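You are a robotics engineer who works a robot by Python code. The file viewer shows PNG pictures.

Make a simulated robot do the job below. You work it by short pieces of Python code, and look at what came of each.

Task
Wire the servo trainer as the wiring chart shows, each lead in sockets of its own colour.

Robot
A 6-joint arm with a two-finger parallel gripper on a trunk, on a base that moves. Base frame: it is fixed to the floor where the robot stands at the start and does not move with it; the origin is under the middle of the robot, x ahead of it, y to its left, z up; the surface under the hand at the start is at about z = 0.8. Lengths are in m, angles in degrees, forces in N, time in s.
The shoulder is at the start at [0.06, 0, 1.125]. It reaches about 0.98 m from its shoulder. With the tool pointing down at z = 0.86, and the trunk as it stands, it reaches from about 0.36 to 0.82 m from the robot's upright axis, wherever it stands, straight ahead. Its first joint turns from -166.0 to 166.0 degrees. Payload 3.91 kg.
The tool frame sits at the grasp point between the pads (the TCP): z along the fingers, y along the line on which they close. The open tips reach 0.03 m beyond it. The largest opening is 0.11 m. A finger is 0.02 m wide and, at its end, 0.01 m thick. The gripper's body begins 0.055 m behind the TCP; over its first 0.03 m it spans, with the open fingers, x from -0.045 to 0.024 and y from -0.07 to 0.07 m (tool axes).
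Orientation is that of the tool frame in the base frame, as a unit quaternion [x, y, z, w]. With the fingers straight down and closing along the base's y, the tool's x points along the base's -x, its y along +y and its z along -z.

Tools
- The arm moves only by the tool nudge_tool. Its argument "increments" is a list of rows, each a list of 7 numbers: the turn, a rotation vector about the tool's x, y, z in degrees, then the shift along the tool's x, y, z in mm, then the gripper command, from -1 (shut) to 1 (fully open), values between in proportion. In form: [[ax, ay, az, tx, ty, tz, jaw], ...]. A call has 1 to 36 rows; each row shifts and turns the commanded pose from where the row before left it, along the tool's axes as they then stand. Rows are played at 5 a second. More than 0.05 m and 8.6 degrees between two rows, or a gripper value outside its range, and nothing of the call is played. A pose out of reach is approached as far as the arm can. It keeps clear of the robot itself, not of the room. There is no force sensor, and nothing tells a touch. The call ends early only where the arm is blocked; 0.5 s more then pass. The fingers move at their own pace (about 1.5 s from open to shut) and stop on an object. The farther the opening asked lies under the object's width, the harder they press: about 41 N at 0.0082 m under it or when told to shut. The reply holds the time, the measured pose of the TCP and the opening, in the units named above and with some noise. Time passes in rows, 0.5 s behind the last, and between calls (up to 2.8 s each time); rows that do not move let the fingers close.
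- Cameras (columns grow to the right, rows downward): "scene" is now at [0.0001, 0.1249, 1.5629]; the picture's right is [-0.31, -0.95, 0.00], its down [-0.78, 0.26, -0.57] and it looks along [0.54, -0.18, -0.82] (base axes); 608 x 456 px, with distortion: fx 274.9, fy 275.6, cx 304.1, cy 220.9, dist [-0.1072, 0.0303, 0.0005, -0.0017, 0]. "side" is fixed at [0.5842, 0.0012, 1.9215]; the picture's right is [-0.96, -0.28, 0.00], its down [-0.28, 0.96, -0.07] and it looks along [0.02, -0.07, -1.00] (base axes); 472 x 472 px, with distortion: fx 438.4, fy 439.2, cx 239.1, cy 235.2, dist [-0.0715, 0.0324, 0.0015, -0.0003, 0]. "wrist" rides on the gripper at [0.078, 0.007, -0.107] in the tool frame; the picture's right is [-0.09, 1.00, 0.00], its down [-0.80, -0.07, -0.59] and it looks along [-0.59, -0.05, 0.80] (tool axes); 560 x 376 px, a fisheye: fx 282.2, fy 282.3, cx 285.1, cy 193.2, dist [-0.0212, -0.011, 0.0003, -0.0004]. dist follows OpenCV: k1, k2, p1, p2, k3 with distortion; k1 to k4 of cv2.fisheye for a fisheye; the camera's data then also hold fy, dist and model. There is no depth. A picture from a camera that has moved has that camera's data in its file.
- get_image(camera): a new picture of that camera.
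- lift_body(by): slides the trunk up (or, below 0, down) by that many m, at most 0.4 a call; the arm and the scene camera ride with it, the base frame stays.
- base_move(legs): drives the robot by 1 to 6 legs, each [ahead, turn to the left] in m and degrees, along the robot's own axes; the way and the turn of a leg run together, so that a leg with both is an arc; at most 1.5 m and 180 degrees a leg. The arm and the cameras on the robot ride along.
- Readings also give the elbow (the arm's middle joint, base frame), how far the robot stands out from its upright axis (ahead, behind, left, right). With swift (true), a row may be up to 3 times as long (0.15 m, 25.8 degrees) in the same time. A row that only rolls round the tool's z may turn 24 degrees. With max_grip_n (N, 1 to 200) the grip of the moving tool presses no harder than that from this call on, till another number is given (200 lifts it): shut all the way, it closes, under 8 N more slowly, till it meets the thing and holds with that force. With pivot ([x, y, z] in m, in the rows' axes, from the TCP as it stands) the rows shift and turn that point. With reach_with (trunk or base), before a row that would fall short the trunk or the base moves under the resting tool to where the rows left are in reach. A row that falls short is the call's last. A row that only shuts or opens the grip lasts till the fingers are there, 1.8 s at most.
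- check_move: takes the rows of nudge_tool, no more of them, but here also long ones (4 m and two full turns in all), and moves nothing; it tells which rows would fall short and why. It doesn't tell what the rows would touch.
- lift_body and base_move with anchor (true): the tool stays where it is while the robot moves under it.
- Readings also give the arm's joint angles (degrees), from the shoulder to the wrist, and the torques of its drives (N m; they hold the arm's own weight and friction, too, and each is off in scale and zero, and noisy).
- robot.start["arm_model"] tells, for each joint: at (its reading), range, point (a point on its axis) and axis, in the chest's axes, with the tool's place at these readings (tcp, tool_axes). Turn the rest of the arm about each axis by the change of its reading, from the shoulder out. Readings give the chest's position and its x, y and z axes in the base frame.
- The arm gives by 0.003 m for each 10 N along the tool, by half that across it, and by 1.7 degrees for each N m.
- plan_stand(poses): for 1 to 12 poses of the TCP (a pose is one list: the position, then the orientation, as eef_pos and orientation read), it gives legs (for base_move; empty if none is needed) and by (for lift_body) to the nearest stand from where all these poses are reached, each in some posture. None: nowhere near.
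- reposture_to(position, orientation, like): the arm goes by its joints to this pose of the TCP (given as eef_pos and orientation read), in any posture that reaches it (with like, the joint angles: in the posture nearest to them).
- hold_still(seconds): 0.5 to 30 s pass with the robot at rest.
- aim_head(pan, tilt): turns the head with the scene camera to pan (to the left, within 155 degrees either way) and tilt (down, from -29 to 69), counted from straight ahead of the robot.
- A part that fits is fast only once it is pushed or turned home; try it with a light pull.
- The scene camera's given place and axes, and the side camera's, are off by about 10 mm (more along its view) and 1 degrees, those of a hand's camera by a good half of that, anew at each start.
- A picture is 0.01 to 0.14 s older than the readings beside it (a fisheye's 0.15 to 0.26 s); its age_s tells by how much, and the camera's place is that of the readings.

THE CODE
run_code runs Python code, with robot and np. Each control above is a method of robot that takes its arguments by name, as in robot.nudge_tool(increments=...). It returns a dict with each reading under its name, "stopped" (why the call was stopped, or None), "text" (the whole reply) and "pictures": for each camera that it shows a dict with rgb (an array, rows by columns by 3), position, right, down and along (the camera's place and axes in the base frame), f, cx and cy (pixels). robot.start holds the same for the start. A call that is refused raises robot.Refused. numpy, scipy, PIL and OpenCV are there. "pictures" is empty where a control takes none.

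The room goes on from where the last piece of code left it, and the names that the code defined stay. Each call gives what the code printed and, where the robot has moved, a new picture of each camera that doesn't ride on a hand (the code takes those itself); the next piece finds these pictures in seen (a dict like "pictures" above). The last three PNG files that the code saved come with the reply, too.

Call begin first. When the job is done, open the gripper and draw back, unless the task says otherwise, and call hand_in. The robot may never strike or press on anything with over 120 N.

Request:
begin()

```text
The code runs in /workdir/runs/start0.
time_s: 0.0
eef_pos: [0.4003, -0.005, 1.1524]
orientation: [0.0, 1.0, 0.0, 0.0]
opening: 0.1102
joint angles: [0.9, -4.2, 0.0, 127.1, 0.0, 57.1, -0.9]
joint torques: [0.84, -8.4, -1.07, -8.2, -0.03, 0.18, -0.06]
elbow: [0.0692, 0.0025, 1.5286]
trunk travel left (down, up): [-0.55, 0.06]
robot x, y, heading: [0.001, -0.0027, -0.1]
stands out: [0.445, 0.26, 0.263, 0.263]
chest position: [0.0001, 0.0007, 1.1249]
chest axes: [[1.0, 0.0, 0.0], [0.0, 1.0, 0.0], [0.0, 0.0, 1.0]]
head pan, tilt: [-18.2, 55.1]
at 0 s; pictures: scene, side
```

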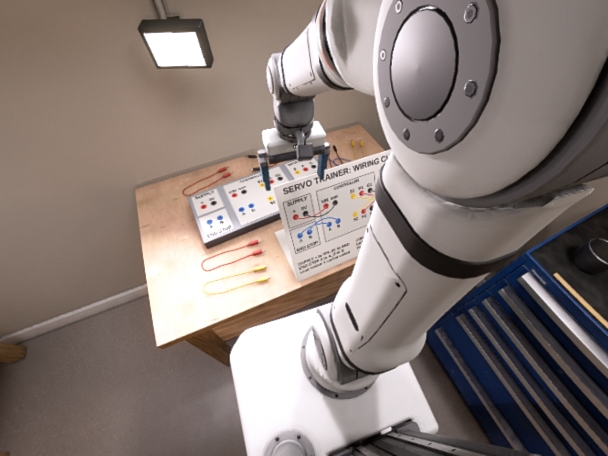

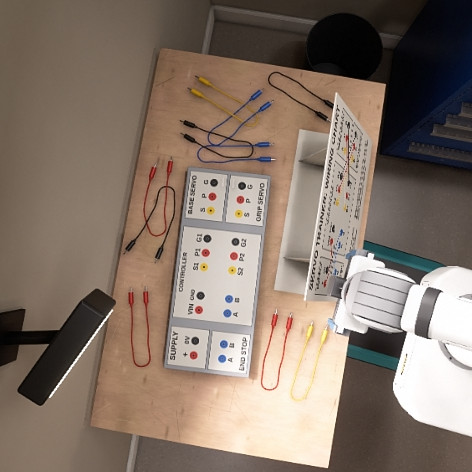

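```python
from PIL import Image
import cv2, json
def save(p,name,scale=1,crop=None):
    im=p['rgb'] if isinstance(p,dict) else p
    if crop is not None:
        im=im[crop[1]:crop[3],crop[0]:crop[2]]
    im=cv2.resize(np.ascontiguousarray(im),None,fx=scale,fy=scale,interpolation=cv2.INTER_CUBIC)
    Image.fromarray(im).save(name)
print(robot.start.keys())
print(robot.start['arm_model'])
print(robot.start['text'])
r=robot.get_image(camera='wrist')
print(r['text'])
w=r['pictures']['wrist']
print({k:v for k,v in w.items() if k!='rgb'})
save(w,'w.png',2)
sp=robot.start['pictures']
for c in sp: print({k:v for k,v in sp[c].items() if k!='rgb'})
save(sp['side'],'side.png',3,(80,30,400,470))
save(sp['scene'],'scene.png',4,(170,120,420,320))
```

```text
dict_keys(['stopped', 'text', 'time_s', 'eef_pos', 'orientation', 'opening', 'joint angles', 'joint torques', 'elbow', 'trunk travel left (down, up)', 'robot x, y, heading', 'stands out', 'chest position', 'chest axes', 'head pan, tilt', 'pictures', 'arm_model'])
{'at': [0.9, -4.2, 0.0, 127.08, 0.0, 57.11, -0.9], 'range': [[-164.0, 164.0], [-84.0, 118.0], [0.0, 0.0], [2.0, 147.0], [-164.0, 164.0], [-115.0, 115.0], [-172.0, 172.0]], 'point': [[0.06, 0.0, -0.1598], [0.06, 0.0, 0.0002], [0.0512, 0.0001, 0.1198], [0.0684, -0.0002, 0.4019], [0.1883, -0.002, 0.3693], [0.3996, -0.0053, 0.2327], [0.3996, -0.0053, 0.1627]], 'axis': [[0.0, 0.0, -1.0], [0.0156, 0.9999, 0.0], [0.0, 0.0, 0.0], [0.0156, 0.9999, 0.0], [0.8397, -0.0131, -0.5429], [0.0156, 0.9999, 0.0], [0.0001, 0.0, -1.0]], 'slides': [False, False, False, False, False, False, False], 'tcp': [0.3996, -0.0054, 0.0277], 'tool_axes': [[-1.0, -0.0001, -0.0001], [-0.0001, 1.0, 0.0], [0.0001, 0.0, -1.0]]}
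time_s: 0.0
eef_pos: [0.4003, -0.005, 1.1524]
orientation: [0.0, 1.0, 0.0, 0.0]
opening: 0.1102
joint angles: [0.9, -4.2, 0.0, 127.1, 0.0, 57.1, -0.9]
joint torques: [0.84, -8.4, -1.07, -8.2, -0.03, 0.18, -0.06]
elbow: [0.0692, 0.0025, 1.5286]
trunk travel left (down, up): [-0.55, 0.06]
robot x, y, heading: [0.001, -0.0027, -0.1]
stands out: [0.445, 0.26, 0.263, 0.263]
chest position: [0.0001, 0.0007, 1.1249]
chest axes: [[1.0, 0.0, 0.0], [0.0, 1.0, 0.0], [0.0, 0.0, 1.0]]
head pan, tilt: [-18.2, 55.1]
taken
{'position': array([0.3219, 0.0018, 1.2597]), 'right': array([8.790e-02, 9.961e-01, 1.000e-04]), 'down': array([ 0.8015, -0.0708,  0.5937]), 'along': array([ 0.5915, -0.052 , -0.8047]), 'f': 282.2, 'cx': 285.1, 'cy': 193.2, 'fy': 282.3, 'dist': array([-0.0212, -0.011 ,  0.0003, -0.0004]), 'model': 'fisheye', 'age_s': 0.223}
{'position': array([1.0000e-04, 1.2490e-01, 1.5629e+00]), 'right': array([-0.3125, -0.9499,  0.    ]), 'down': array([-0.7794,  0.2564, -0.5716]), 'along': array([ 0.543 , -0.1787, -0.8205]), 'f': 274.9, 'cx': 304.1, 'cy': 220.9, 'fy': 275.6, 'dist': array([-0.1072,  0.0303,  0.0005, -0.0017,  0.    ]), 'model': 'radial', 'age_s': 0.101}
{'position': array([0.3219, 0.0018, 1.2597]), 'right': array([8.790e-02, 9.961e-01, 1.000e-04]), 'down': array([ 0.8015, -0.0708,  0.5937]), 'along': array([ 0.5915, -0.052 , -0.8047]), 'f': 282.2, 'cx': 285.1, 'cy': 193.2, 'fy': 282.3, 'dist': array([-0.0212, -0.011 ,  0.0003, -0.0004]), 'model': 'fisheye', 'age_s': 0.223}
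{'position': array([5.8420e-01, 1.2000e-03, 1.9215e+00]), 'right': array([-0.9598, -0.2807,  0.    ]), 'down': array([-0.2799,  0.9572, -0.0729]), 'along': array([ 0.0205, -0.07  , -0.9973]), 'f': 438.4, 'cx': 239.1, 'cy': 235.2, 'fy': 439.2, 'dist': array([-0.0715,  0.0324,  0.0015, -0.0003,  0.    ]), 'model': 'radial', 'age_s': 0.076}
at 0 s; pictures: w.png, side.png, scene.png
```

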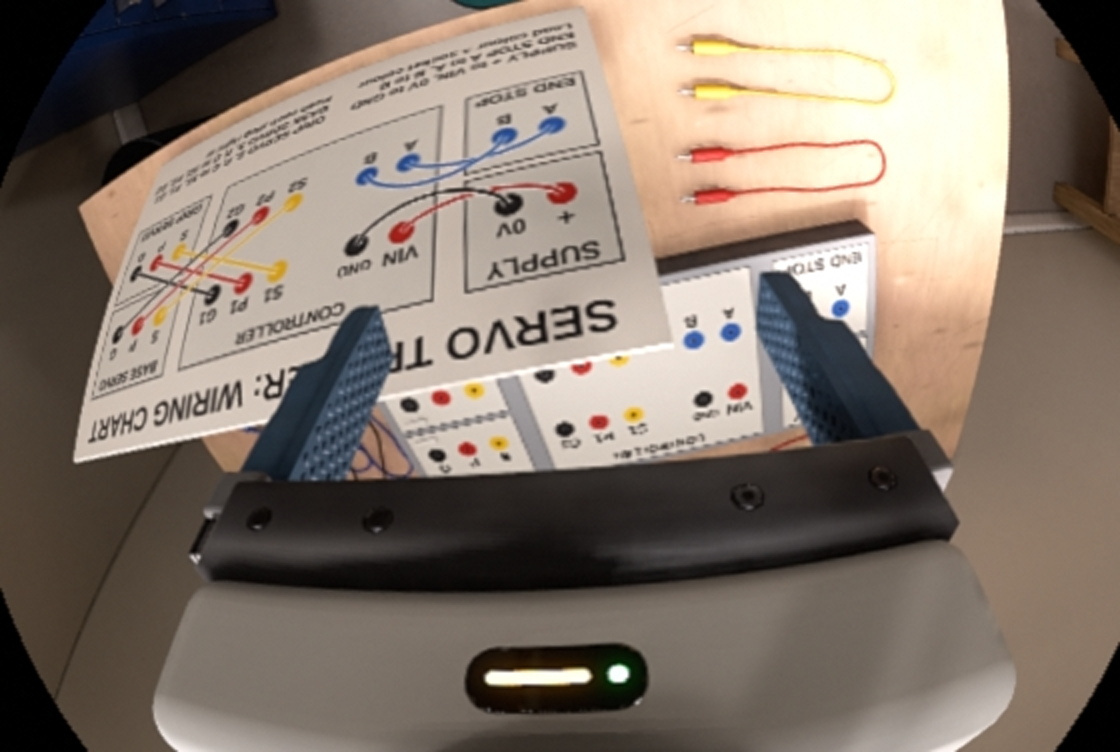

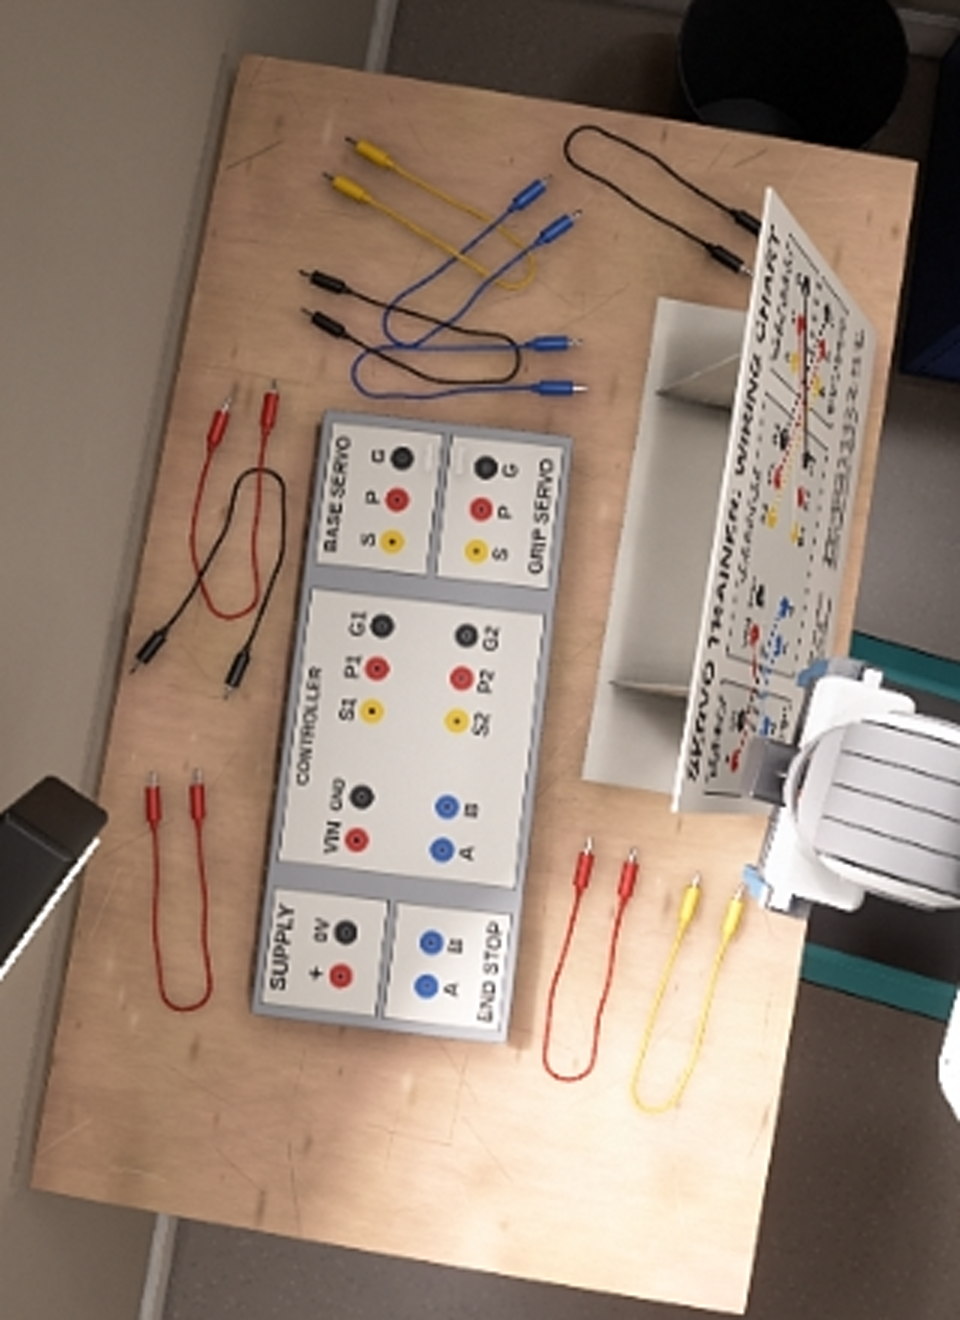

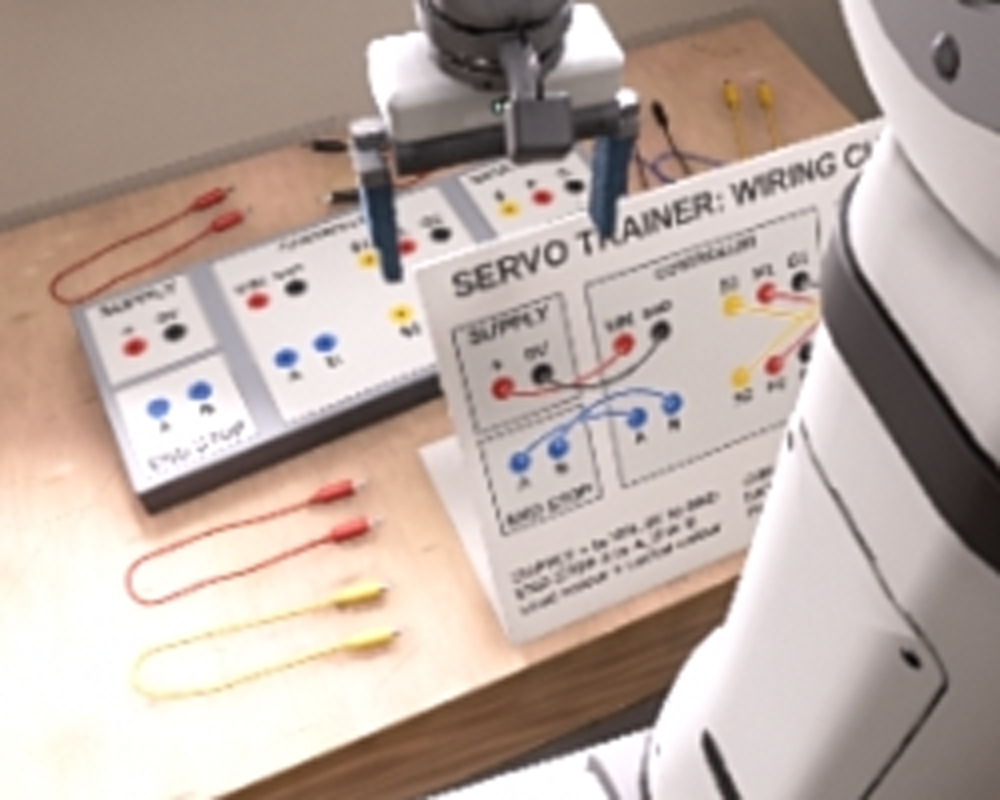

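```python
import time
lib = r'''
import numpy as np, cv2
from PIL import Image
from scipy.spatial.transform import Rotation as Rot
def save(p,name,scale=1,crop=None):
    im=p['rgb'] if isinstance(p,dict) else p
    if crop is not None:
        crop=[int(c) for c in crop]
        im=im[max(crop[1],0):crop[3],max(crop[0],0):crop[2]]
    im=cv2.resize(np.ascontiguousarray(im),None,fx=scale,fy=scale,interpolation=cv2.INTER_CUBIC)
    Image.fromarray(im).save(name)
def camR(p):
    R=np.stack([p['right'],p['down'],p['along']],1)
    u,s,vt=np.linalg.svd(R); return u@vt
def camK(p): return np.array([[p['f'],0,p['cx']],[0,p['fy'],p['cy']],[0,0,1.]])
def proj_c(p,Xc):
    Xc=np.atleast_2d(Xc)
    d=p['dist']
    if p['model']=='fisheye':
        r=np.hypot(Xc[:,0],Xc[:,1])+1e-12
        th=np.arctan2(r,Xc[:,2])
        td=th*(1+d[0]*th**2+d[1]*th**4+d[2]*th**6+d[3]*th**8)
        x=Xc[:,0]/r*td; y=Xc[:,1]/r*td
    else:
        a=Xc[:,0]/Xc[:,2]; b=Xc[:,1]/Xc[:,2]; r2=a*a+b*b
        k=1+d[0]*r2+d[1]*r2**2+d[4]*r2**3
        x=a*k+2*d[2]*a*b+d[3]*(r2+2*a*a); y=b*k+d[2]*(r2+2*b*b)+2*d[3]*a*b
    return np.stack([p['f']*x+p['cx'],p['fy']*y+p['cy']],1)
def proj(p,X):
    X=np.atleast_2d(np.asarray(X,float))
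    return proj_c(p,(X-p['position'])@camR(p))
def ray_c(p,uv):
    uv=np.atleast_2d(np.asarray(uv,float))
    if p['model']=='fisheye':
        d=p['dist']
        x=(uv[:,0]-p['cx'])/p['f']; y=(uv[:,1]-p['cy'])/p['fy']
        td=np.hypot(x,y)+1e-12; th=td.copy()
        for i in range(20):
            th=td/(1+d[0]*th**2+d[1]*th**4+d[2]*th**6+d[3]*th**8)
        return np.stack([x/td*np.sin(th),y/td*np.sin(th),np.cos(th)],1)
    n=cv2.undistortPointsIter(uv.reshape(-1,1,2),camK(p),np.array(p['dist']),None,None,(3,50,1e-9)).reshape(-1,2)
    v=np.c_[n,np.ones(len(n))]
    return v/np.linalg.norm(v,axis=1)[:,None]
def ray(p,uv): return ray_c(p,uv)@camR(p).T
def onz(p,uv,z):
    d=ray(p,uv); t=(z-p['position'][2])/d[:,2]
    return p['position']+d*t[:,None]
def tri(obs):
    A=np.zeros((3,3)); b=np.zeros(3)
    for p,uv in obs:
        d=ray(p,uv)[0]; M=np.eye(3)-np.outer(d,d); A+=M; b+=M@p['position']
    X=np.linalg.solve(A,b)
    return X,[np.round(proj(p,X)[0]-uv,1) for p,uv in obs]
def rect(p,O,ex,ey,w,h,res=0.001):
    # picture of a plane: O at top left, ex to the right, ey down
    i,j=np.meshgrid(np.arange(int(w/res)),np.arange(int(h/res)))
    X=np.asarray(O)+i.reshape(-1,1)*res*np.asarray(ex)+j.reshape(-1,1)*res*np.asarray(ey)
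    uv=proj(p,X).astype(np.float32)
    return cv2.remap(np.ascontiguousarray(p['rgb']),uv[:,0].reshape(i.shape),uv[:,1].reshape(i.shape),cv2.INTER_CUBIC)
'''
open('lib.py','w').write(lib); exec(lib)
np.set_printoptions(precision=4,suppress=True,linewidth=160)
S0=sp['side']; C0=sp['scene']; W0=w
def s3(u,v): return (80+(u+.5)/3-.5,30+(v+.5)/3-.5)
def c4(u,v): return (170+(u+.5)/4-.5,120+(v+.5)/4-.5)
def w2(u,v): return ((u+.5)/2-.5,(v+.5)/2-.5)
print('chart top left',tri([(S0,s3(673,810)),(C0,c4(410,264)),(W0,w2(672,346))]))
print('chart top right',tri([(S0,s3(768,188)),(W0,w2(75,461))]))
print('chart bottom left',tri([(C0,c4(512,643)),(W0,w2(583,8))]))
print('chart bottom right',tri([(S0,s3(873,328)),(W0,w2(165,165))]))
print('A endstop',tri([(S0,s3(426,986)),(C0,c4(159,408)),(W0,w2(840,307))]))
print('A ctrl',tri([(S0,s3(442,850)),(C0,c4(286,358)),(W0,w2(730,331))]))
print('VIN',tri([(S0,s3(356,839)),(C0,c4(257,300)),(W0,w2(738,391))]))
print('red plug',tri([(S0,s3(584,870)),(C0,c4(333,492)),(W0,w2(712,196))]))
print('yellow plug',tri([(S0,s3(732,915)),(C0,c4(368,639)),(W0,w2(712,47))]))
print('table corners',onz(S0,[s3(243,55),s3(917,160),s3(745,1312),s3(30,1187)],0.8))
```

```text
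chart top left (array([0.4491, 0.0389, 1.0644]), [array([-3.6,  5.9]), array([ 7.9, -0.5]), array([7.2, 0.3])])
chart top right (array([ 0.5003, -0.39  ,  1.0609]), [array([-3.2,  1.4]), array([-3.6, -1.7])])
chart bottom left (array([0.3067, 0.028 , 0.7926]), [array([ 5.2, -0.1]), array([9.7, 1.9])])
chart bottom right (array([ 0.3498, -0.419 ,  0.7865]), [array([-2.9,  0.9]), array([-2.6, -1.9])])
A endstop (array([0.5664, 0.239 , 0.8357]), [array([-2.9,  4.7]), array([6.8, 0.4]), array([4.3, 0.8])])
A ctrl (array([0.5848, 0.1301, 0.8371]), [array([-2.9,  4.9]), array([ 6.6, -0.1]), array([4.4, 0.5])])
VIN (array([0.6545, 0.1426, 0.8368]), [array([-2.9,  5.4]), array([6.4, 0.1]), array([3.5, 0.8])])
red plug (array([0.4663, 0.1177, 0.8068]), [array([-3.3,  5.4]), array([ 7.7, -0.7]), array([ 5.3, -0.2])])
yellow plug (array([0.3368, 0.1197, 0.8059]), [array([-3.6,  5.5]), array([ 8.4, -0.9]), array([ 5.5, -0.6])])
table corners [[ 0.9513 -0.5025  0.8   ]
 [ 0.346  -0.5792  0.8   ]
 [ 0.2289  0.4192  0.8   ]
 [ 0.835   0.4901  0.8   ]]
at 0 s; pictures: none, as the robot has not moved
```

```python
lib2 = r'''
def q2R(q): return Rot.from_quat(q).as_matrix()
def pose_of(r): return np.array(r['eef_pos'],float), q2R(r['orientation'])
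ST={}
def setcmd(r):
    ST['p'],ST['R']=pose_of(r)
def mkrows(p0,R0,way,jaw,step=0.03,astep=6.0):
    rows=[]; p=p0.copy(); R=R0.copy()
    for wp in way:
        p1=np.asarray(wp[0],float); R1=wp[1]
        rv=Rot.from_matrix(R.T@R1).as_rotvec()
        n=max(1,int(np.ceil(np.linalg.norm(p1-p)/step-1e-6)),int(np.ceil(np.degrees(np.linalg.norm(rv))/astep-1e-6)))
        dp=(p1-p)/n; dR=Rot.from_rotvec(rv/n).as_matrix()
        for i in range(n):
            rows.append([float(x) for x in np.r_[np.degrees(rv/n),R.T@dp*1000,jaw]])
            p=p+dp; R=R@dR
    return rows,p,R
def play(rows,**kw):
    r=None
    for i in range(0,len(rows),36):
        ch=rows[i:i+36]
        r=robot.nudge_tool(increments=ch,**kw)
        for row in ch:
            ST['p']=ST['p']+ST['R']@np.array(row[3:6])/1000
            ST['R']=ST['R']@Rot.from_rotvec(np.radians(row[:3])).as_matrix()
        ST['last']=r
        if r['stopped']:
            print('STOPPED:',r['stopped']); setcmd(r); break
    return r
def err(r=None):
    r=r or ST['last']; p,R=pose_of(r)
    return (p-ST['p'])*1000, np.degrees(Rot.from_matrix(R@ST['R'].T).as_rotvec())
def go(way,jaw=None,step=0.03,astep=6.0,quiet=False,**kw):
    if jaw is not None: ST['jaw']=jaw
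    rows,p,R=mkrows(ST['p'],ST['R'],way,ST['jaw'],step,astep)
    r=play(rows,**kw)
    if not quiet:
        e=err(r); print('at',np.array(r['eef_pos']),'err mm',np.round(e[0],1),'deg',np.round(e[1],2),'open',r['opening'],'q',r['joint angles'])
    return r
def mv(p,R=None,**kw): return go([(p,ST['R'] if R is None else R)],**kw)
def rel(d,**kw): return mv(ST['p']+np.array(d,float),**kw)
def jawcmd(w): return float(np.clip(w/0.11*2-1,-1,1))
def grip(j,n=1,**kw):
    ST['jaw']=j
    r=play([[0,0,0,0,0,0,j]]*n,**kw); print('opening',r['opening']); return r
def check(way,step=1.0,astep=180):
    rows,p,R=mkrows(ST['p'],ST['R'],way,ST['jaw'],step,astep)
    return robot.check_move(increments=rows)['text']
def Rz(a): return Rot.from_euler('z',a,degrees=True).as_matrix()
def Ry(a): return Rot.from_euler('y',a,degrees=True).as_matrix()
def Rx(a): return Rot.from_euler('x',a,degrees=True).as_matrix()
RD=np.diag([-1.,1,-1])
def wr():
    r=robot.get_image(camera='wrist'); p=r['pictures']['wrist']
    return p
'''
open('lib2.py','w').write(lib2); exec(lib2)
setcmd(robot.start); ST['jaw']=1.0
r=mv([0.36,-0.17,1.17],Rz(7)@RD@Ry(-12))
print(r['text'])
r=robot.get_image(camera='wrist'); print(r.keys()); W1=r['pictures']['wrist']
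TL=np.array([0.4491,0.0389,1.0644]); TR=np.array([0.5003,-0.39,1.0609]); BL=np.array([0.3067,0.028,0.7926])
ex=(TR-TL)/np.linalg.norm(TR-TL); ey=BL-TL; ey-=ex*(ey@ex); ey/=np.linalg.norm(ey)
save(rect(W1,TL-0.02*ex-0.02*ey,ex,ey,0.48,0.35,0.0004),'chart1.png')
save(rect(W0,TL-0.02*ex-0.02*ey,ex,ey,0.48,0.35,0.0004),'chart0.png')
save(W1,'w.png',2)
```

```text
at [ 0.359  -0.1693  1.17  ] err mm [-1.   0.7  0. ] deg [ 0.09 -0.42  0.04] open 0.1102 q [34.6, -9.3, 0.0, 129.9, 10.6, 50.8, -47.6]
time_s: 1.7
eef_pos: [0.359, -0.1693, 1.17]
orientation: [-0.061, 0.992, 0.007, 0.108]
opening: 0.1102
joint angles: [34.6, -9.3, 0.0, 129.9, 10.6, 50.8, -47.6]
joint torques: [0.17, -7.17, -0.71, -8.77, 0.1, -0.14, -0.07]
elbow: [0.0391, 0.015, 1.5282]
joints allow a turn about the tool's z of: [220.0, -120.0]
trunk travel left (down, up): [-0.55, 0.06]
robot x, y, heading: [0.001, -0.0027, -0.1]
stands out: [0.392, 0.26, 0.263, 0.263]
chest position: [0.0002, 0.0008, 1.1249]
chest axes: [[1.0, 0.0, -0.0001], [0.0, 1.0, -0.0001], [0.0001, 0.0001, 1.0]]
head pan, tilt: [-18.2, 55.1]
dict_keys(['stopped', 'text', 'taken', 'pictures'])
at 2 s; pictures: scene, side, chart1.png, chart0.png, w.png
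```

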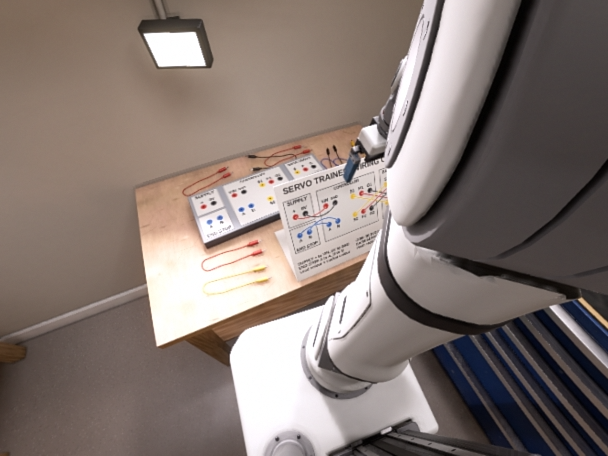

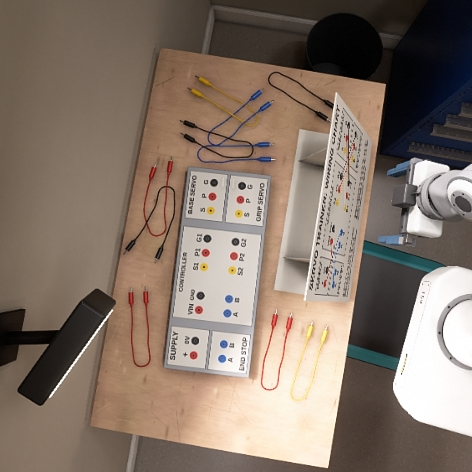

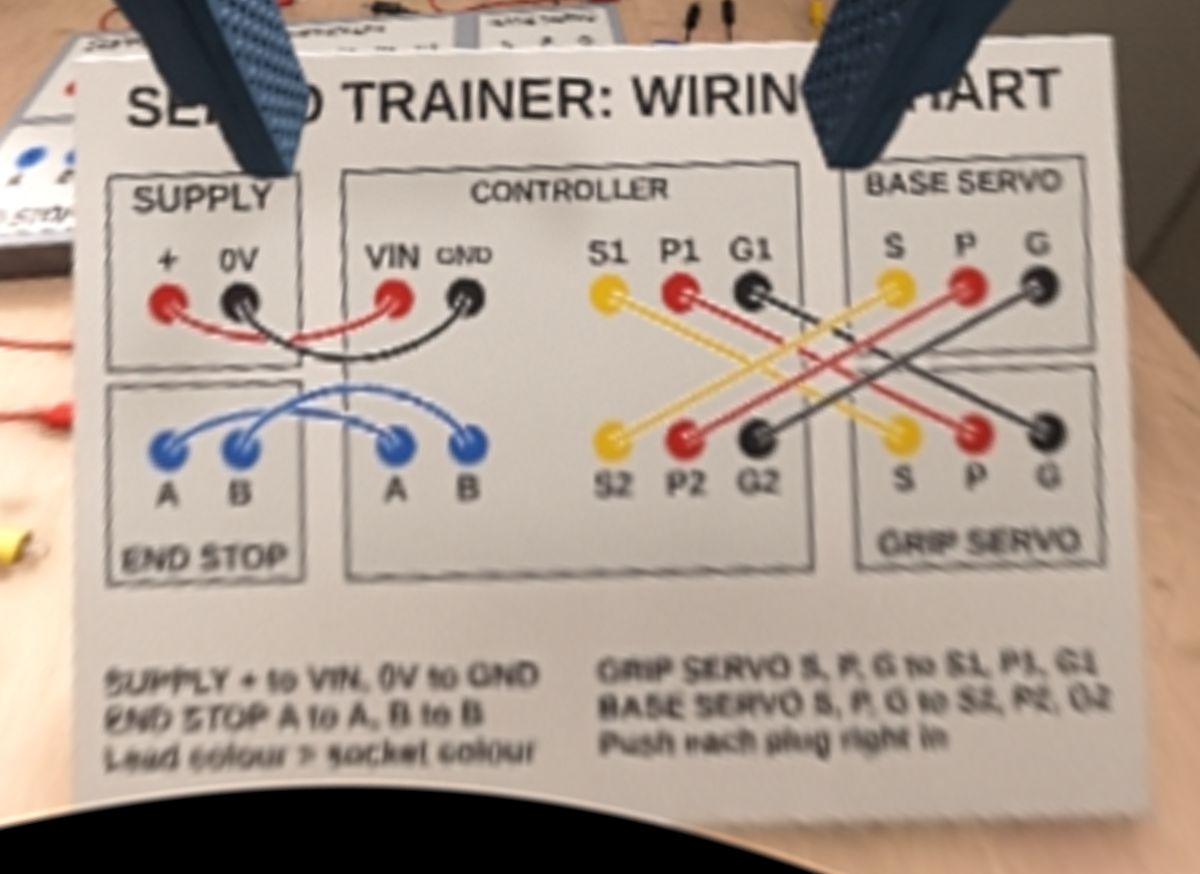

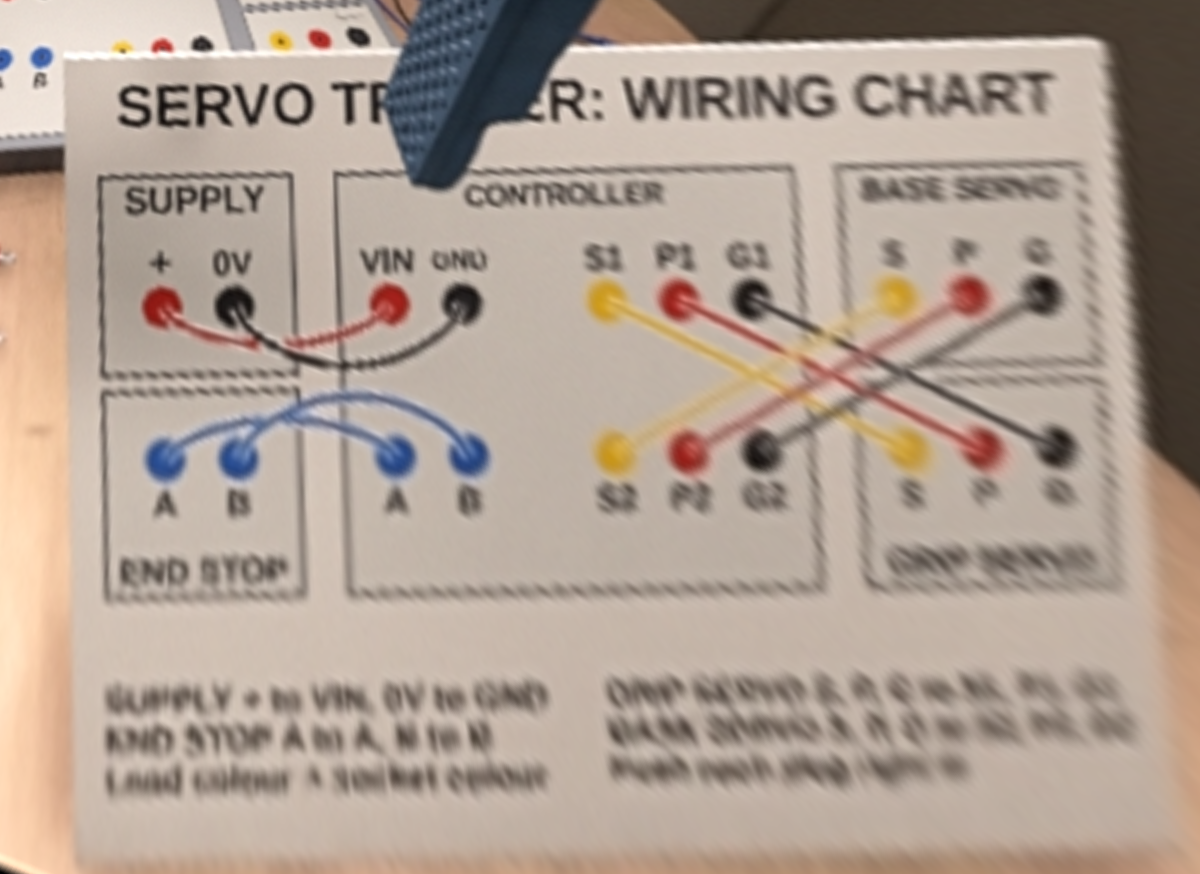

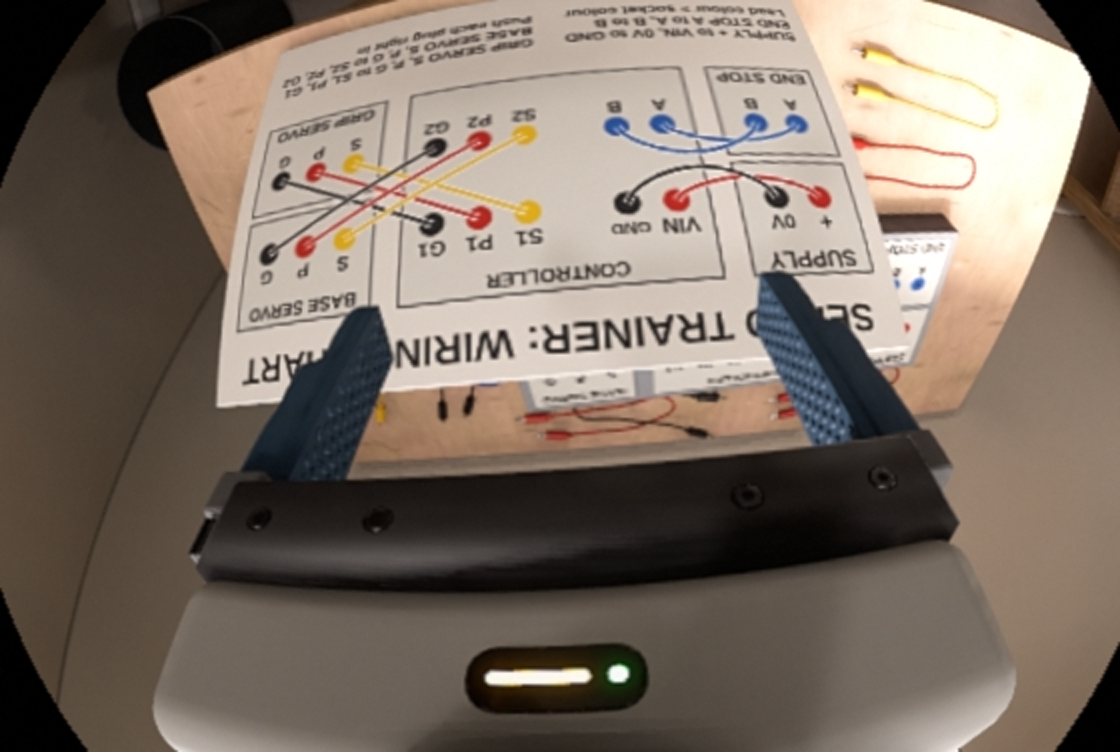

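```python
save(S0,'a.png',5,(0,270,140,430))
save(C0,'b.png',6,(120,0,240,90))
print(onz(S0,[(207,50),(212,8),(130,470),(136,437)],0.05))
print(onz(C0,[(20,337),(140,290)],0.05))
```

```text
[[ 0.9937 -0.8872  0.05  ]
 [ 1.0305 -1.0871  0.05  ]
 [ 0.7855  0.9447  0.05  ]
 [ 0.8004  0.8059  0.05  ]]
[[0.7493 1.5393 0.05  ]
 [0.8328 0.8709 0.05  ]]
at 2 s; pictures: a.png, b.png
```

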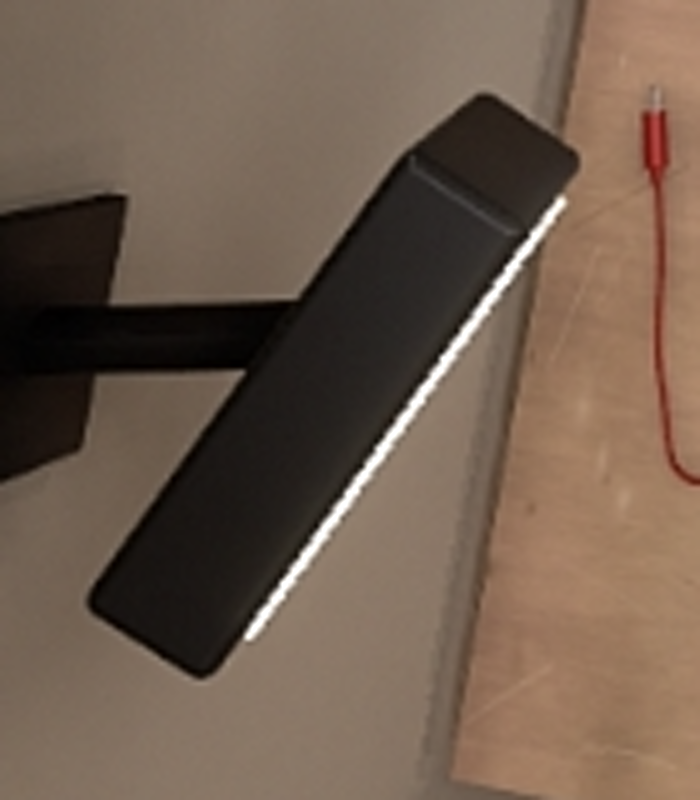

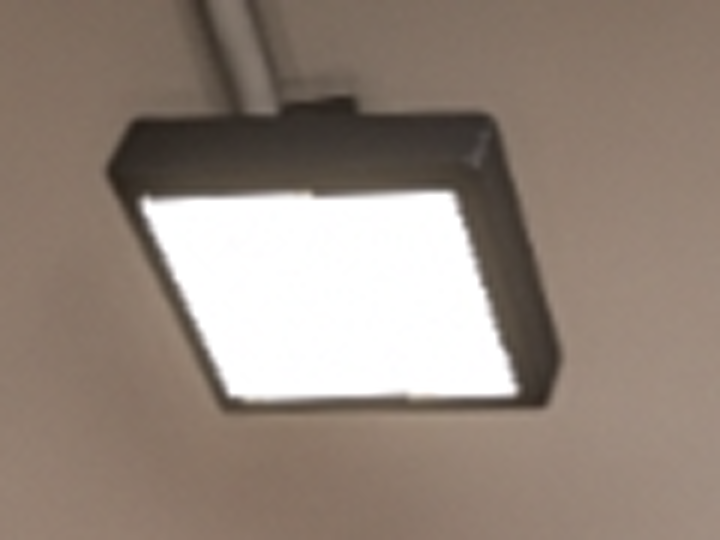

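```python
a5=lambda u,v:((u+.5)/5-.5,270+(v+.5)/5-.5)
b6=lambda u,v:(120+(u+.5)/6-.5,(v+.5)/6-.5)
print(tri([(S0,a5(215,672)),(C0,b6(110,170))]))
print(tri([(S0,a5(520,232)),(C0,b6(475,160))]))
print(tri([(S0,a5(580,162)),(C0,b6(545,403))]))
AM=robot.start['arm_model']
lib3=r'''
AT=np.array(AM['at']); PT=np.array(AM['point']); AX=np.array(AM['axis']); RG=np.array(AM['range'])
JI=[0,1,3,4,5,6]
def fk_all(q):
    R=np.eye(3); t=np.zeros(3); pts=[]; axs=[]
    for i in JI:
        a=AX[i]/np.linalg.norm(AX[i])
        pts.append(R@PT[i]+t); axs.append(R@a)
        th=np.radians(q[i]-AT[i]); K=np.array([[0,-a[2],a[1]],[a[2],0,-a[0]],[-a[1],a[0],0]])
        Ri=np.eye(3)+np.sin(th)*K+(1-np.cos(th))*K@K
        t=t+R@(PT[i]-Ri@PT[i]); R=R@Ri
    return R@np.array(AM['tcp'])+t, R@np.array(AM['tool_axes']).T, np.array(pts), np.array(axs)
def chest(r=None):
    r=r or ST['last']; return np.array(r['chest position']), np.array(r['chest axes']).T
def ik(p,R,q0,ch=None,it=60):
    cp,cR=ch or chest()
    p=cR.T@(np.asarray(p)-cp); R=cR.T@R
    q=np.array(q0,float)
    for k in range(it):
        pp,RR,pts,axs=fk_all(q)
        e=np.r_[p-pp,0.3*Rot.from_matrix(R@RR.T).as_rotvec()]
        if np.linalg.norm(e)<2e-4: return q,True
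        J=np.r_[np.cross(axs,pp-pts).T,0.3*axs.T]
        dq=np.degrees(J.T@np.linalg.solve(J@J.T+1e-5*np.eye(6),e))
        m=np.abs(dq).max()
        if m>20: dq*=20/m
        q[JI]+=dq
        q=np.clip(q,RG[:,0],RG[:,1])
    return q,False
'''
open('lib3.py','w').write(lib3); exec(lib3)
r=ST['last']; p_,R_,pts,axs=fk_all(r['joint angles']); print(p_+chest()[0],r['eef_pos'],pts+chest()[0])
print(ik([0.66,0.1,1.0],Rz(7)@RD,r['joint angles']))
mv([0.45,0.0,1.19],Rz(7)@RD)
mv([0.64,0.08,1.15],Rz(7)@RD)
W2=wr(); save(W2,'w.png',2)
```

```text
(array([0.7858, 0.2606, 1.332 ]), [array([-2.7,  7.4]), array([4.7, 1. ])])
(array([0.7416, 0.1246, 1.3308]), [array([-2.8,  6.6]), array([4.3, 0.4])])
(array([0.7569, 0.1198, 1.229 ]), [array([-2.9,  6.8]), array([4.5, 0.1])])
[ 0.3586 -0.1696  1.1697] [0.359, -0.1693, 1.17] [[ 0.0602  0.0008  0.9651]
 [ 0.0602  0.0008  1.1251]
 [ 0.0377  0.0163  1.526 ]
 [ 0.1374 -0.0524  1.4982]
 [ 0.3157 -0.1754  1.3701]
 [ 0.3304 -0.1734  1.3016]]
(array([-9.3939, 41.1918,  0.    , 86.4533,  0.002 , 52.3425,  2.4022]), True)
at [ 0.4497 -0.0007  1.1896] err mm [-0.3 -0.7 -0.4] deg [-0.24  0.21 -0.  ] open 0.1102 q [-0.1, 0.4, 0.0, 115.8, -0.3, 64.0, -6.8]
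at [0.6385 0.0801 1.1506] err mm [-1.5  0.1  0.6] deg [-0.13  0.22 -0.  ] open 0.1102 q [-7.8, 29.0, 0.0, 82.6, -0.2, 68.7, 0.9]
at 5 s; pictures: scene, side, w.png
```

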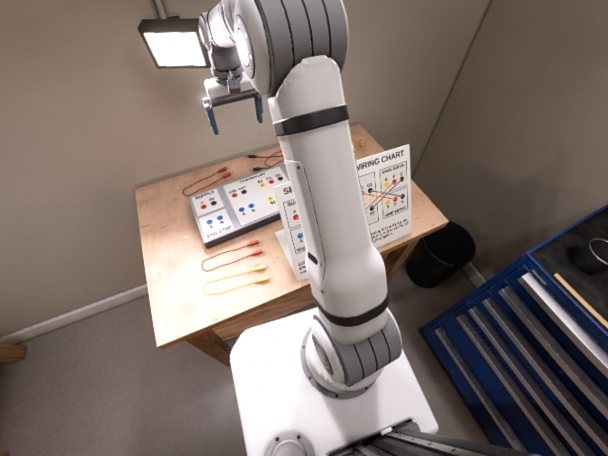

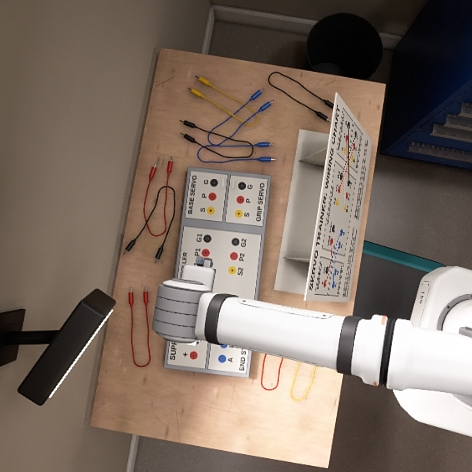

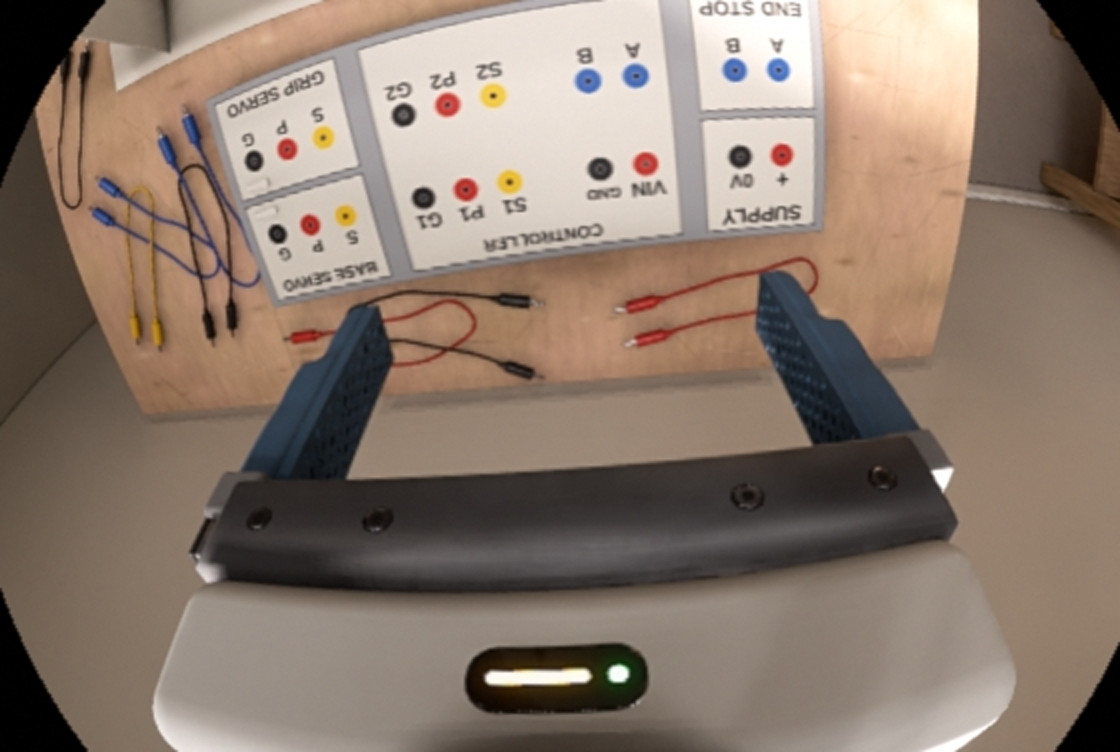

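```python
lib4=r'''
def box_sdf(P,c,R,h):
    L=np.abs((P-c)@R)-h
    return np.linalg.norm(np.maximum(L,0),axis=1)+np.minimum(L.max(1),0)
OBS={}
def set_obs():
    TL=np.array([0.4491,0.0389,1.0644]); TR=np.array([0.5003,-0.39,1.0609]); BL=np.array([0.312,0.024,0.80])
    ex=(TR-TL)/np.linalg.norm(TR-TL); ey=BL-TL; ey-=ex*(ey@ex); L=np.linalg.norm(ey); ey/=L
    OBS['chart']=((TL+TR)/2+ey*L/2,np.stack([ex,ey,np.cross(ex,ey)],1),np.array([0.222,L/2+0.004,0.006]))
    OBS['gusset']=(np.array([0.425,-0.181,0.87]),Rz(6.7),np.array([0.06,0.13,0.07]))
    OBS['table']=(np.array([0.59,-0.043,0.4]),Rz(6.7),np.array([0.31,0.505,0.4]))
    OBS['wall']=(np.array([0.895+0.5,0,1.0]),Rz(6.7),np.array([0.5,3,3]))
    OBS['board']=(np.array([0.632,0.037,0.8]),Rz(6.7),np.array([0.105,0.255,0.039]))
    OBS['lamp']=(np.array([0.785,0.185,1.285]),Rz(17),np.array([0.035,0.085,0.07]))
    OBS['lamparm']=(np.array([0.85,0.21,1.30]),Rz(7),np.array([0.06,0.05,0.07]))
set_obs()
def grid(xs,ys,zs): return np.array([[x,y,z] for x in xs for y in ys for z in zs])
HB=np.r_[grid([-0.045,-0.01,0.024],np.linspace(-0.07,0.07,7),[-0.055,-0.085]),grid([-0.045,0,0.035],np.linspace(-0.066,0.066,5),[-0.11,-0.135])]
HC=grid([0.058,0.10],[-0.018,0.03],[-0.088,-0.13])
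def clear(q,ch=None,w=0.03,fingers=False):
    cp,cR=ch or chest()
    p,R,pts,axs=fk_all(q); p=cR@p+cp; R=cR@R; pts=pts@cR.T+cp
    seg=lambda a,b,n:a+np.linspace(0,1,n)[:,None]*(b-a)
    ya=cR@axs[4]
    parts={'upper':(seg(pts[1],pts[2],8),0.075),'fore':(np.r_[seg(pts[2],pts[3],3),seg(pts[3],pts[4],8)],0.055),
      'wrist':(np.array([pts[4]-0.02*ya,pts[4]+0.02*ya]),0.058),'flange':(seg(pts[4],p-0.15*R[:,2],3),0.045),
      'body':(HB@R.T+p,0.0),'cam':(HC@R.T+p,0.0)}
    if fingers: parts['fing']=(grid([-0.008,0.008],[-w/2-0.012,w/2+0.012],[0.028,0,-0.03])@R.T+p,0.0)
    out=[]
    for k,(P,rad) in parts.items():
        for o,(c,Ro,h) in OBS.items():
            out.append((round(float(box_sdf(P,c,Ro,h).min()-rad),3),k,o))
    out.sort(); return out
def simpath(way,q0=None,p0=None,R0=None,ch=None,fingers=True,w=0.03,verbose=True):
    q=np.array(ST['last']['joint angles'] if q0 is None else q0,float)
    p=ST['p'] if p0 is None else p0; R=ST['R'] if R0 is None else R0
    worst={}; okall=True; mj=0
    for wi,(p1,R1) in enumerate(way):
        p1=np.asarray(p1,float); rv=Rot.from_matrix(R.T@R1).as_rotvec()
        n=max(1,int(np.linalg.norm(p1-p)/0.02)+1,int(np.degrees(np.linalg.norm(rv))/6)+1)
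        for i in range(1,n+1):
            qn,ok=ik(p+(p1-p)*i/n,R@Rot.from_rotvec(rv*i/n).as_matrix(),q,ch)
            mj=max(mj,np.abs(qn-q).max()); q=qn
            if not ok:
                if verbose and okall: print('  IK fail at way',wi,i,n,np.round(q))
                okall=False
            for d,k,o in clear(q,ch,w,fingers)[:6]:
                if d<worst.get((k,o),(9,))[0]: worst[(k,o)]=(d,wi)
        p,R=p1,R1
    ws=sorted((v[0],k[0],k[1],v[1]) for k,v in worst.items())
    if verbose: print('  sim ok',okall,'maxjump',round(mj,1),'q',np.round(q),ws[:4])
    return okall,ws,q,mj
def sgo(way,margin=0.012,**kw):
    w=(kw.get('jaw',None) if kw.get('jaw',None) is not None else ST['jaw']); w=(w+1)/2*0.11
    ok,ws,q,mj=simpath(way,w=w,verbose=False)
    bad=[x for x in ws if x[0]<margin and not (x[1]=='fing' and x[2] in('table','board') and x[0]>-0.006)]
    if (not ok) or bad or mj>40:
        simpath(way,w=w); raise RuntimeError('path refused %s %s %s'%(ok,bad,mj))
    return go(way,**kw)
def smv(p,R=None,**kw): return sgo([(p,ST['R'] if R is None else R)],**kw)
'''
open('lib4.py','w').write(lib4); exec(lib4)
print(clear(ST['last']['joint angles'])[:4])
CAL=[]
def calshot():
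    r=robot.hold_still(seconds=0.5); ST['last']=r
    p=wr(); p['cmd']=(ST['p'].copy(),ST['R'].copy()); p['r']=r; CAL.append(p); return p
calshot()
smv([0.64,0.03,1.05],Rz(7)@RD); calshot()
smv([0.65,0.03,0.95],Rz(7)@RD); p=calshot()
save(p,'w.png',2)
print(ST['last']['text'])
for p in CAL: print(p['position'],p['along'],p['r']['eef_pos'],p['r']['orientation'])
```

```text
[(0.074, 'wrist', 'lamp'), (0.079, 'body', 'lamp'), (0.08, 'fore', 'lamp'), (0.09, 'flange', 'lamp')]
at [0.6405 0.0294 1.0501] err mm [ 0.5 -0.6  0.1] deg [-0.13  0.22 -0.12] open 0.1102 q [-2.9, 34.1, 0.0, 90.7, -0.1, 55.4, -4.1]
at [0.6478 0.0279 0.9497] err mm [-2.2 -2.1 -0.3] deg [-0.13  0.22 -0.12] open 0.1102 q [-2.8, 43.3, 0.0, 91.7, -0.2, 45.2, -4.1]
time_s: 9.6
eef_pos: [0.6477, 0.0278, 0.9501]
orientation: [-0.06, 0.998, -0.001, -0.002]
opening: 0.1102
joint angles: [-2.8, 43.2, 0.0, 91.7, -0.2, 45.2, -4.1]
joint torques: [0.64, -23.13, -0.93, -7.2, -0.03, 0.16, -0.06]
elbow: [0.3612, 0.013, 1.3905]
trunk travel left (down, up): [-0.55, 0.06]
robot x, y, heading: [0.001, -0.0027, -0.1]
stands out: [0.698, 0.26, 0.263, 0.263]
chest position: [0.0003, 0.0007, 1.1249]
chest axes: [[1.0, 0.0, -0.0002], [0.0, 1.0, 0.0], [0.0002, 0.0, 1.0]]
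head pan, tilt: [-18.2, 55.1]
[0.5601 0.0773 1.2585] [ 0.5916  0.0175 -0.806 ] [0.6383, 0.0799, 1.151] [-0.06, 0.998, -0.001, -0.001]
[0.5624 0.027  1.1572] [ 0.5911  0.0176 -0.8065] [0.6405, 0.0296, 1.0502] [-0.06, 0.998, -0.001, -0.002]
[0.5716 0.0265 1.0582] [ 0.5914  0.0193 -0.8061] [0.6477, 0.0278, 0.9501] [-0.06, 0.998, -0.001, -0.002]
at 10 s; pictures: scene, side, w.png
```

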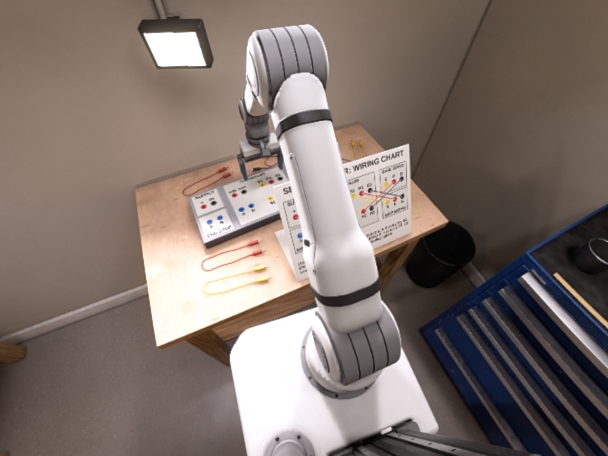

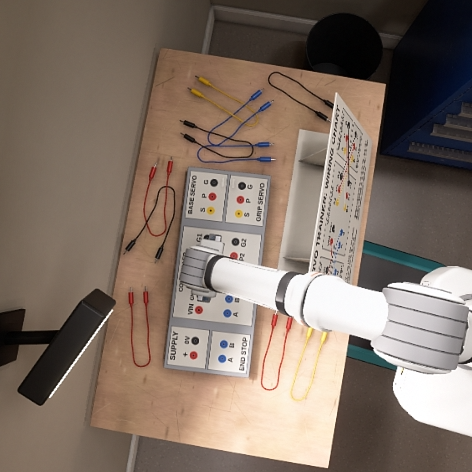

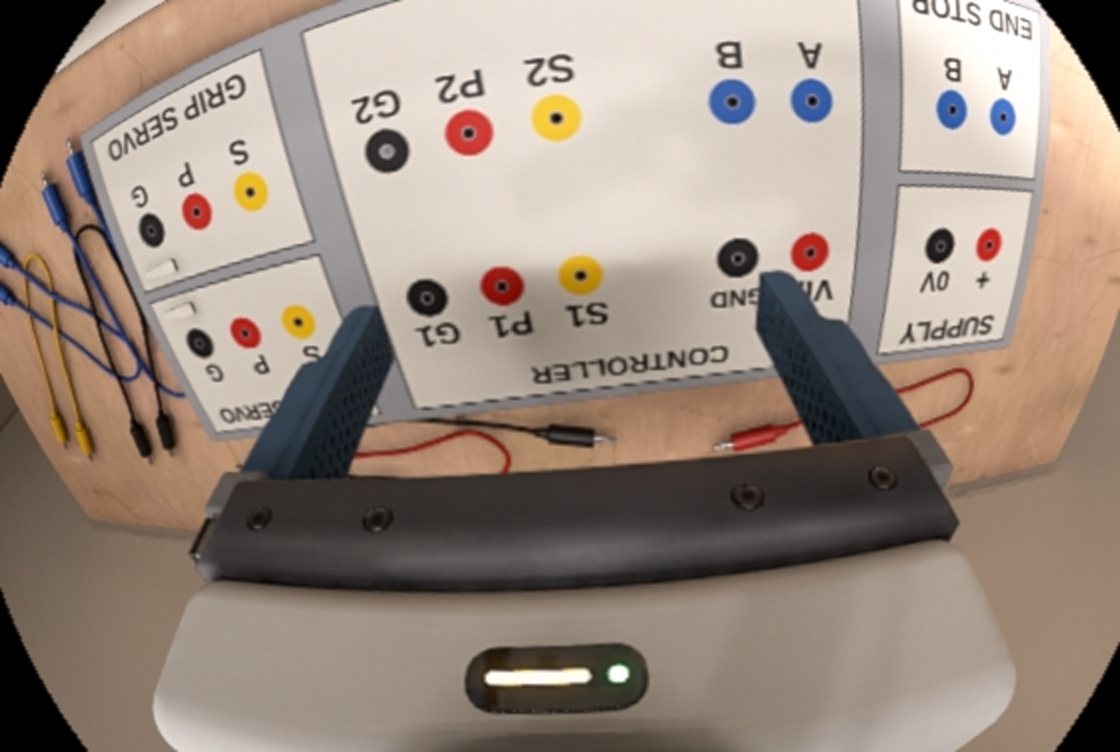

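```python
CP=np.array([0.078,0.007,-0.107])
def show():
    r=robot.hold_still(seconds=0.5); ST['last']=r; p=wr()
    P,R=pose_of(r); f=fk_all(r['joint angles'])[0]+chest()[0]
    print('eef',P,'cam in tool',R.T@(p['position']-P),'cam',p['position'],p['along'],'fk',f,r['joint angles'])
for i in range(3): show()
play([[0,0,0,0,0,0,1]]*2); show()
play([[0,0,0,0,0,0,1]]*2); show()
for d in ([0.001,0,0],[0.001,0,0],[0,0.001,0],[0,0.001,0],[-0.002,0,0],[0,-0.002,0]):
    rel(d,quiet=True); print(d,ST['p']); show()
```

```text
eef [0.6477 0.0278 0.9501] cam in tool [ 0.0762  0.0076 -0.1078] cam [0.5716 0.0265 1.0582] [ 0.5913  0.0193 -0.8062] fk [0.6495 0.029  0.9513] [-2.8, 43.2, 0.0, 91.7, -0.2, 45.2, -4.1]
eef [0.6477 0.0278 0.9501] cam in tool [ 0.0762  0.0076 -0.1078] cam [0.5716 0.0265 1.0582] [ 0.5914  0.0193 -0.8062] fk [0.6494 0.029  0.9513] [-2.8, 43.2, 0.0, 91.7, -0.2, 45.2, -4.1]
eef [0.6477 0.0278 0.9501] cam in tool [ 0.0762  0.0076 -0.1078] cam [0.5716 0.0265 1.0582] [ 0.5913  0.0193 -0.8062] fk [0.6494 0.029  0.9513] [-2.8, 43.2, 0.0, 91.7, -0.2, 45.2, -4.1]
eef [0.6477 0.0278 0.9501] cam in tool [ 0.0762  0.0076 -0.1078] cam [0.5716 0.0265 1.0582] [ 0.5913  0.0193 -0.8062] fk [0.6494 0.029  0.9513] [-2.8, 43.2, 0.0, 91.7, -0.2, 45.2, -4.1]
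eef [0.6477 0.0278 0.9501] cam in tool [ 0.0762  0.0076 -0.1078] cam [0.5716 0.0265 1.0582] [ 0.5913  0.0193 -0.8062] fk [0.6494 0.029  0.9513] [-2.8, 43.2, 0.0, 91.7, -0.2, 45.2, -4.1]
[0.001, 0, 0] [0.651 0.03  0.95 ]
eef [0.6495 0.0274 0.9504] cam in tool [ 0.0772  0.0085 -0.1069] cam [0.5723 0.0268 1.0576] [ 0.5924  0.018  -0.8055] fk [0.6499 0.029  0.9503] [-2.8, 43.4, 0.0, 91.5, -0.2, 45.3, -4.1]
[0.001, 0, 0] [0.652 0.03  0.95 ]
eef [0.6517 0.0286 0.9505] cam in tool [ 0.0768  0.0071 -0.1064] cam [0.575  0.0267 1.0572] [ 0.5916  0.0188 -0.806 ] fk [0.652  0.0291 0.9502] [-2.8, 43.6, 0.0, 91.1, -0.2, 45.4, -4.1]
[0, 0.001, 0] [0.652 0.031 0.95 ]
eef [0.651  0.0307 0.95  ] cam in tool [ 0.0779  0.0063 -0.1068] cam [0.5733 0.0279 1.0571] [ 0.5906  0.0184 -0.8067] fk [0.6511 0.0311 0.9508] [-3.0, 43.5, 0.0, 91.2, -0.2, 45.5, -3.9]
[0, 0.001, 0] [0.652 0.032 0.95 ]
eef [0.6518 0.0315 0.9517] cam in tool [ 0.0764  0.0057 -0.1059] cam [0.5757 0.0282 1.0579] [ 0.5924  0.0191 -0.8054] fk [0.6523 0.0322 0.9508] [-3.1, 43.6, 0.0, 91.0, -0.2, 45.5, -3.8]
[-0.002, 0, 0] [0.65  0.032 0.95 ]
eef [0.6512 0.031  0.9502] cam in tool [ 0.0792  0.007  -0.1074] cam [0.5721 0.0287 1.0579] [ 0.592   0.0177 -0.8057] fk [0.6503 0.0311 0.9503] [-3.0, 43.4, 0.0, 91.5, -0.2, 45.2, -3.9]
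[0, -0.002, 0] [0.65 0.03 0.95]
eef [0.6501 0.0292 0.9503] cam in tool [ 0.079   0.0069 -0.1062] cam [0.5713 0.0268 1.0568] [ 0.5932  0.0194 -0.8049] fk [0.6495 0.029  0.9498] [-2.8, 43.4, 0.0, 91.6, -0.2, 45.2, -4.1]
at 19 s; pictures: scene, side
```

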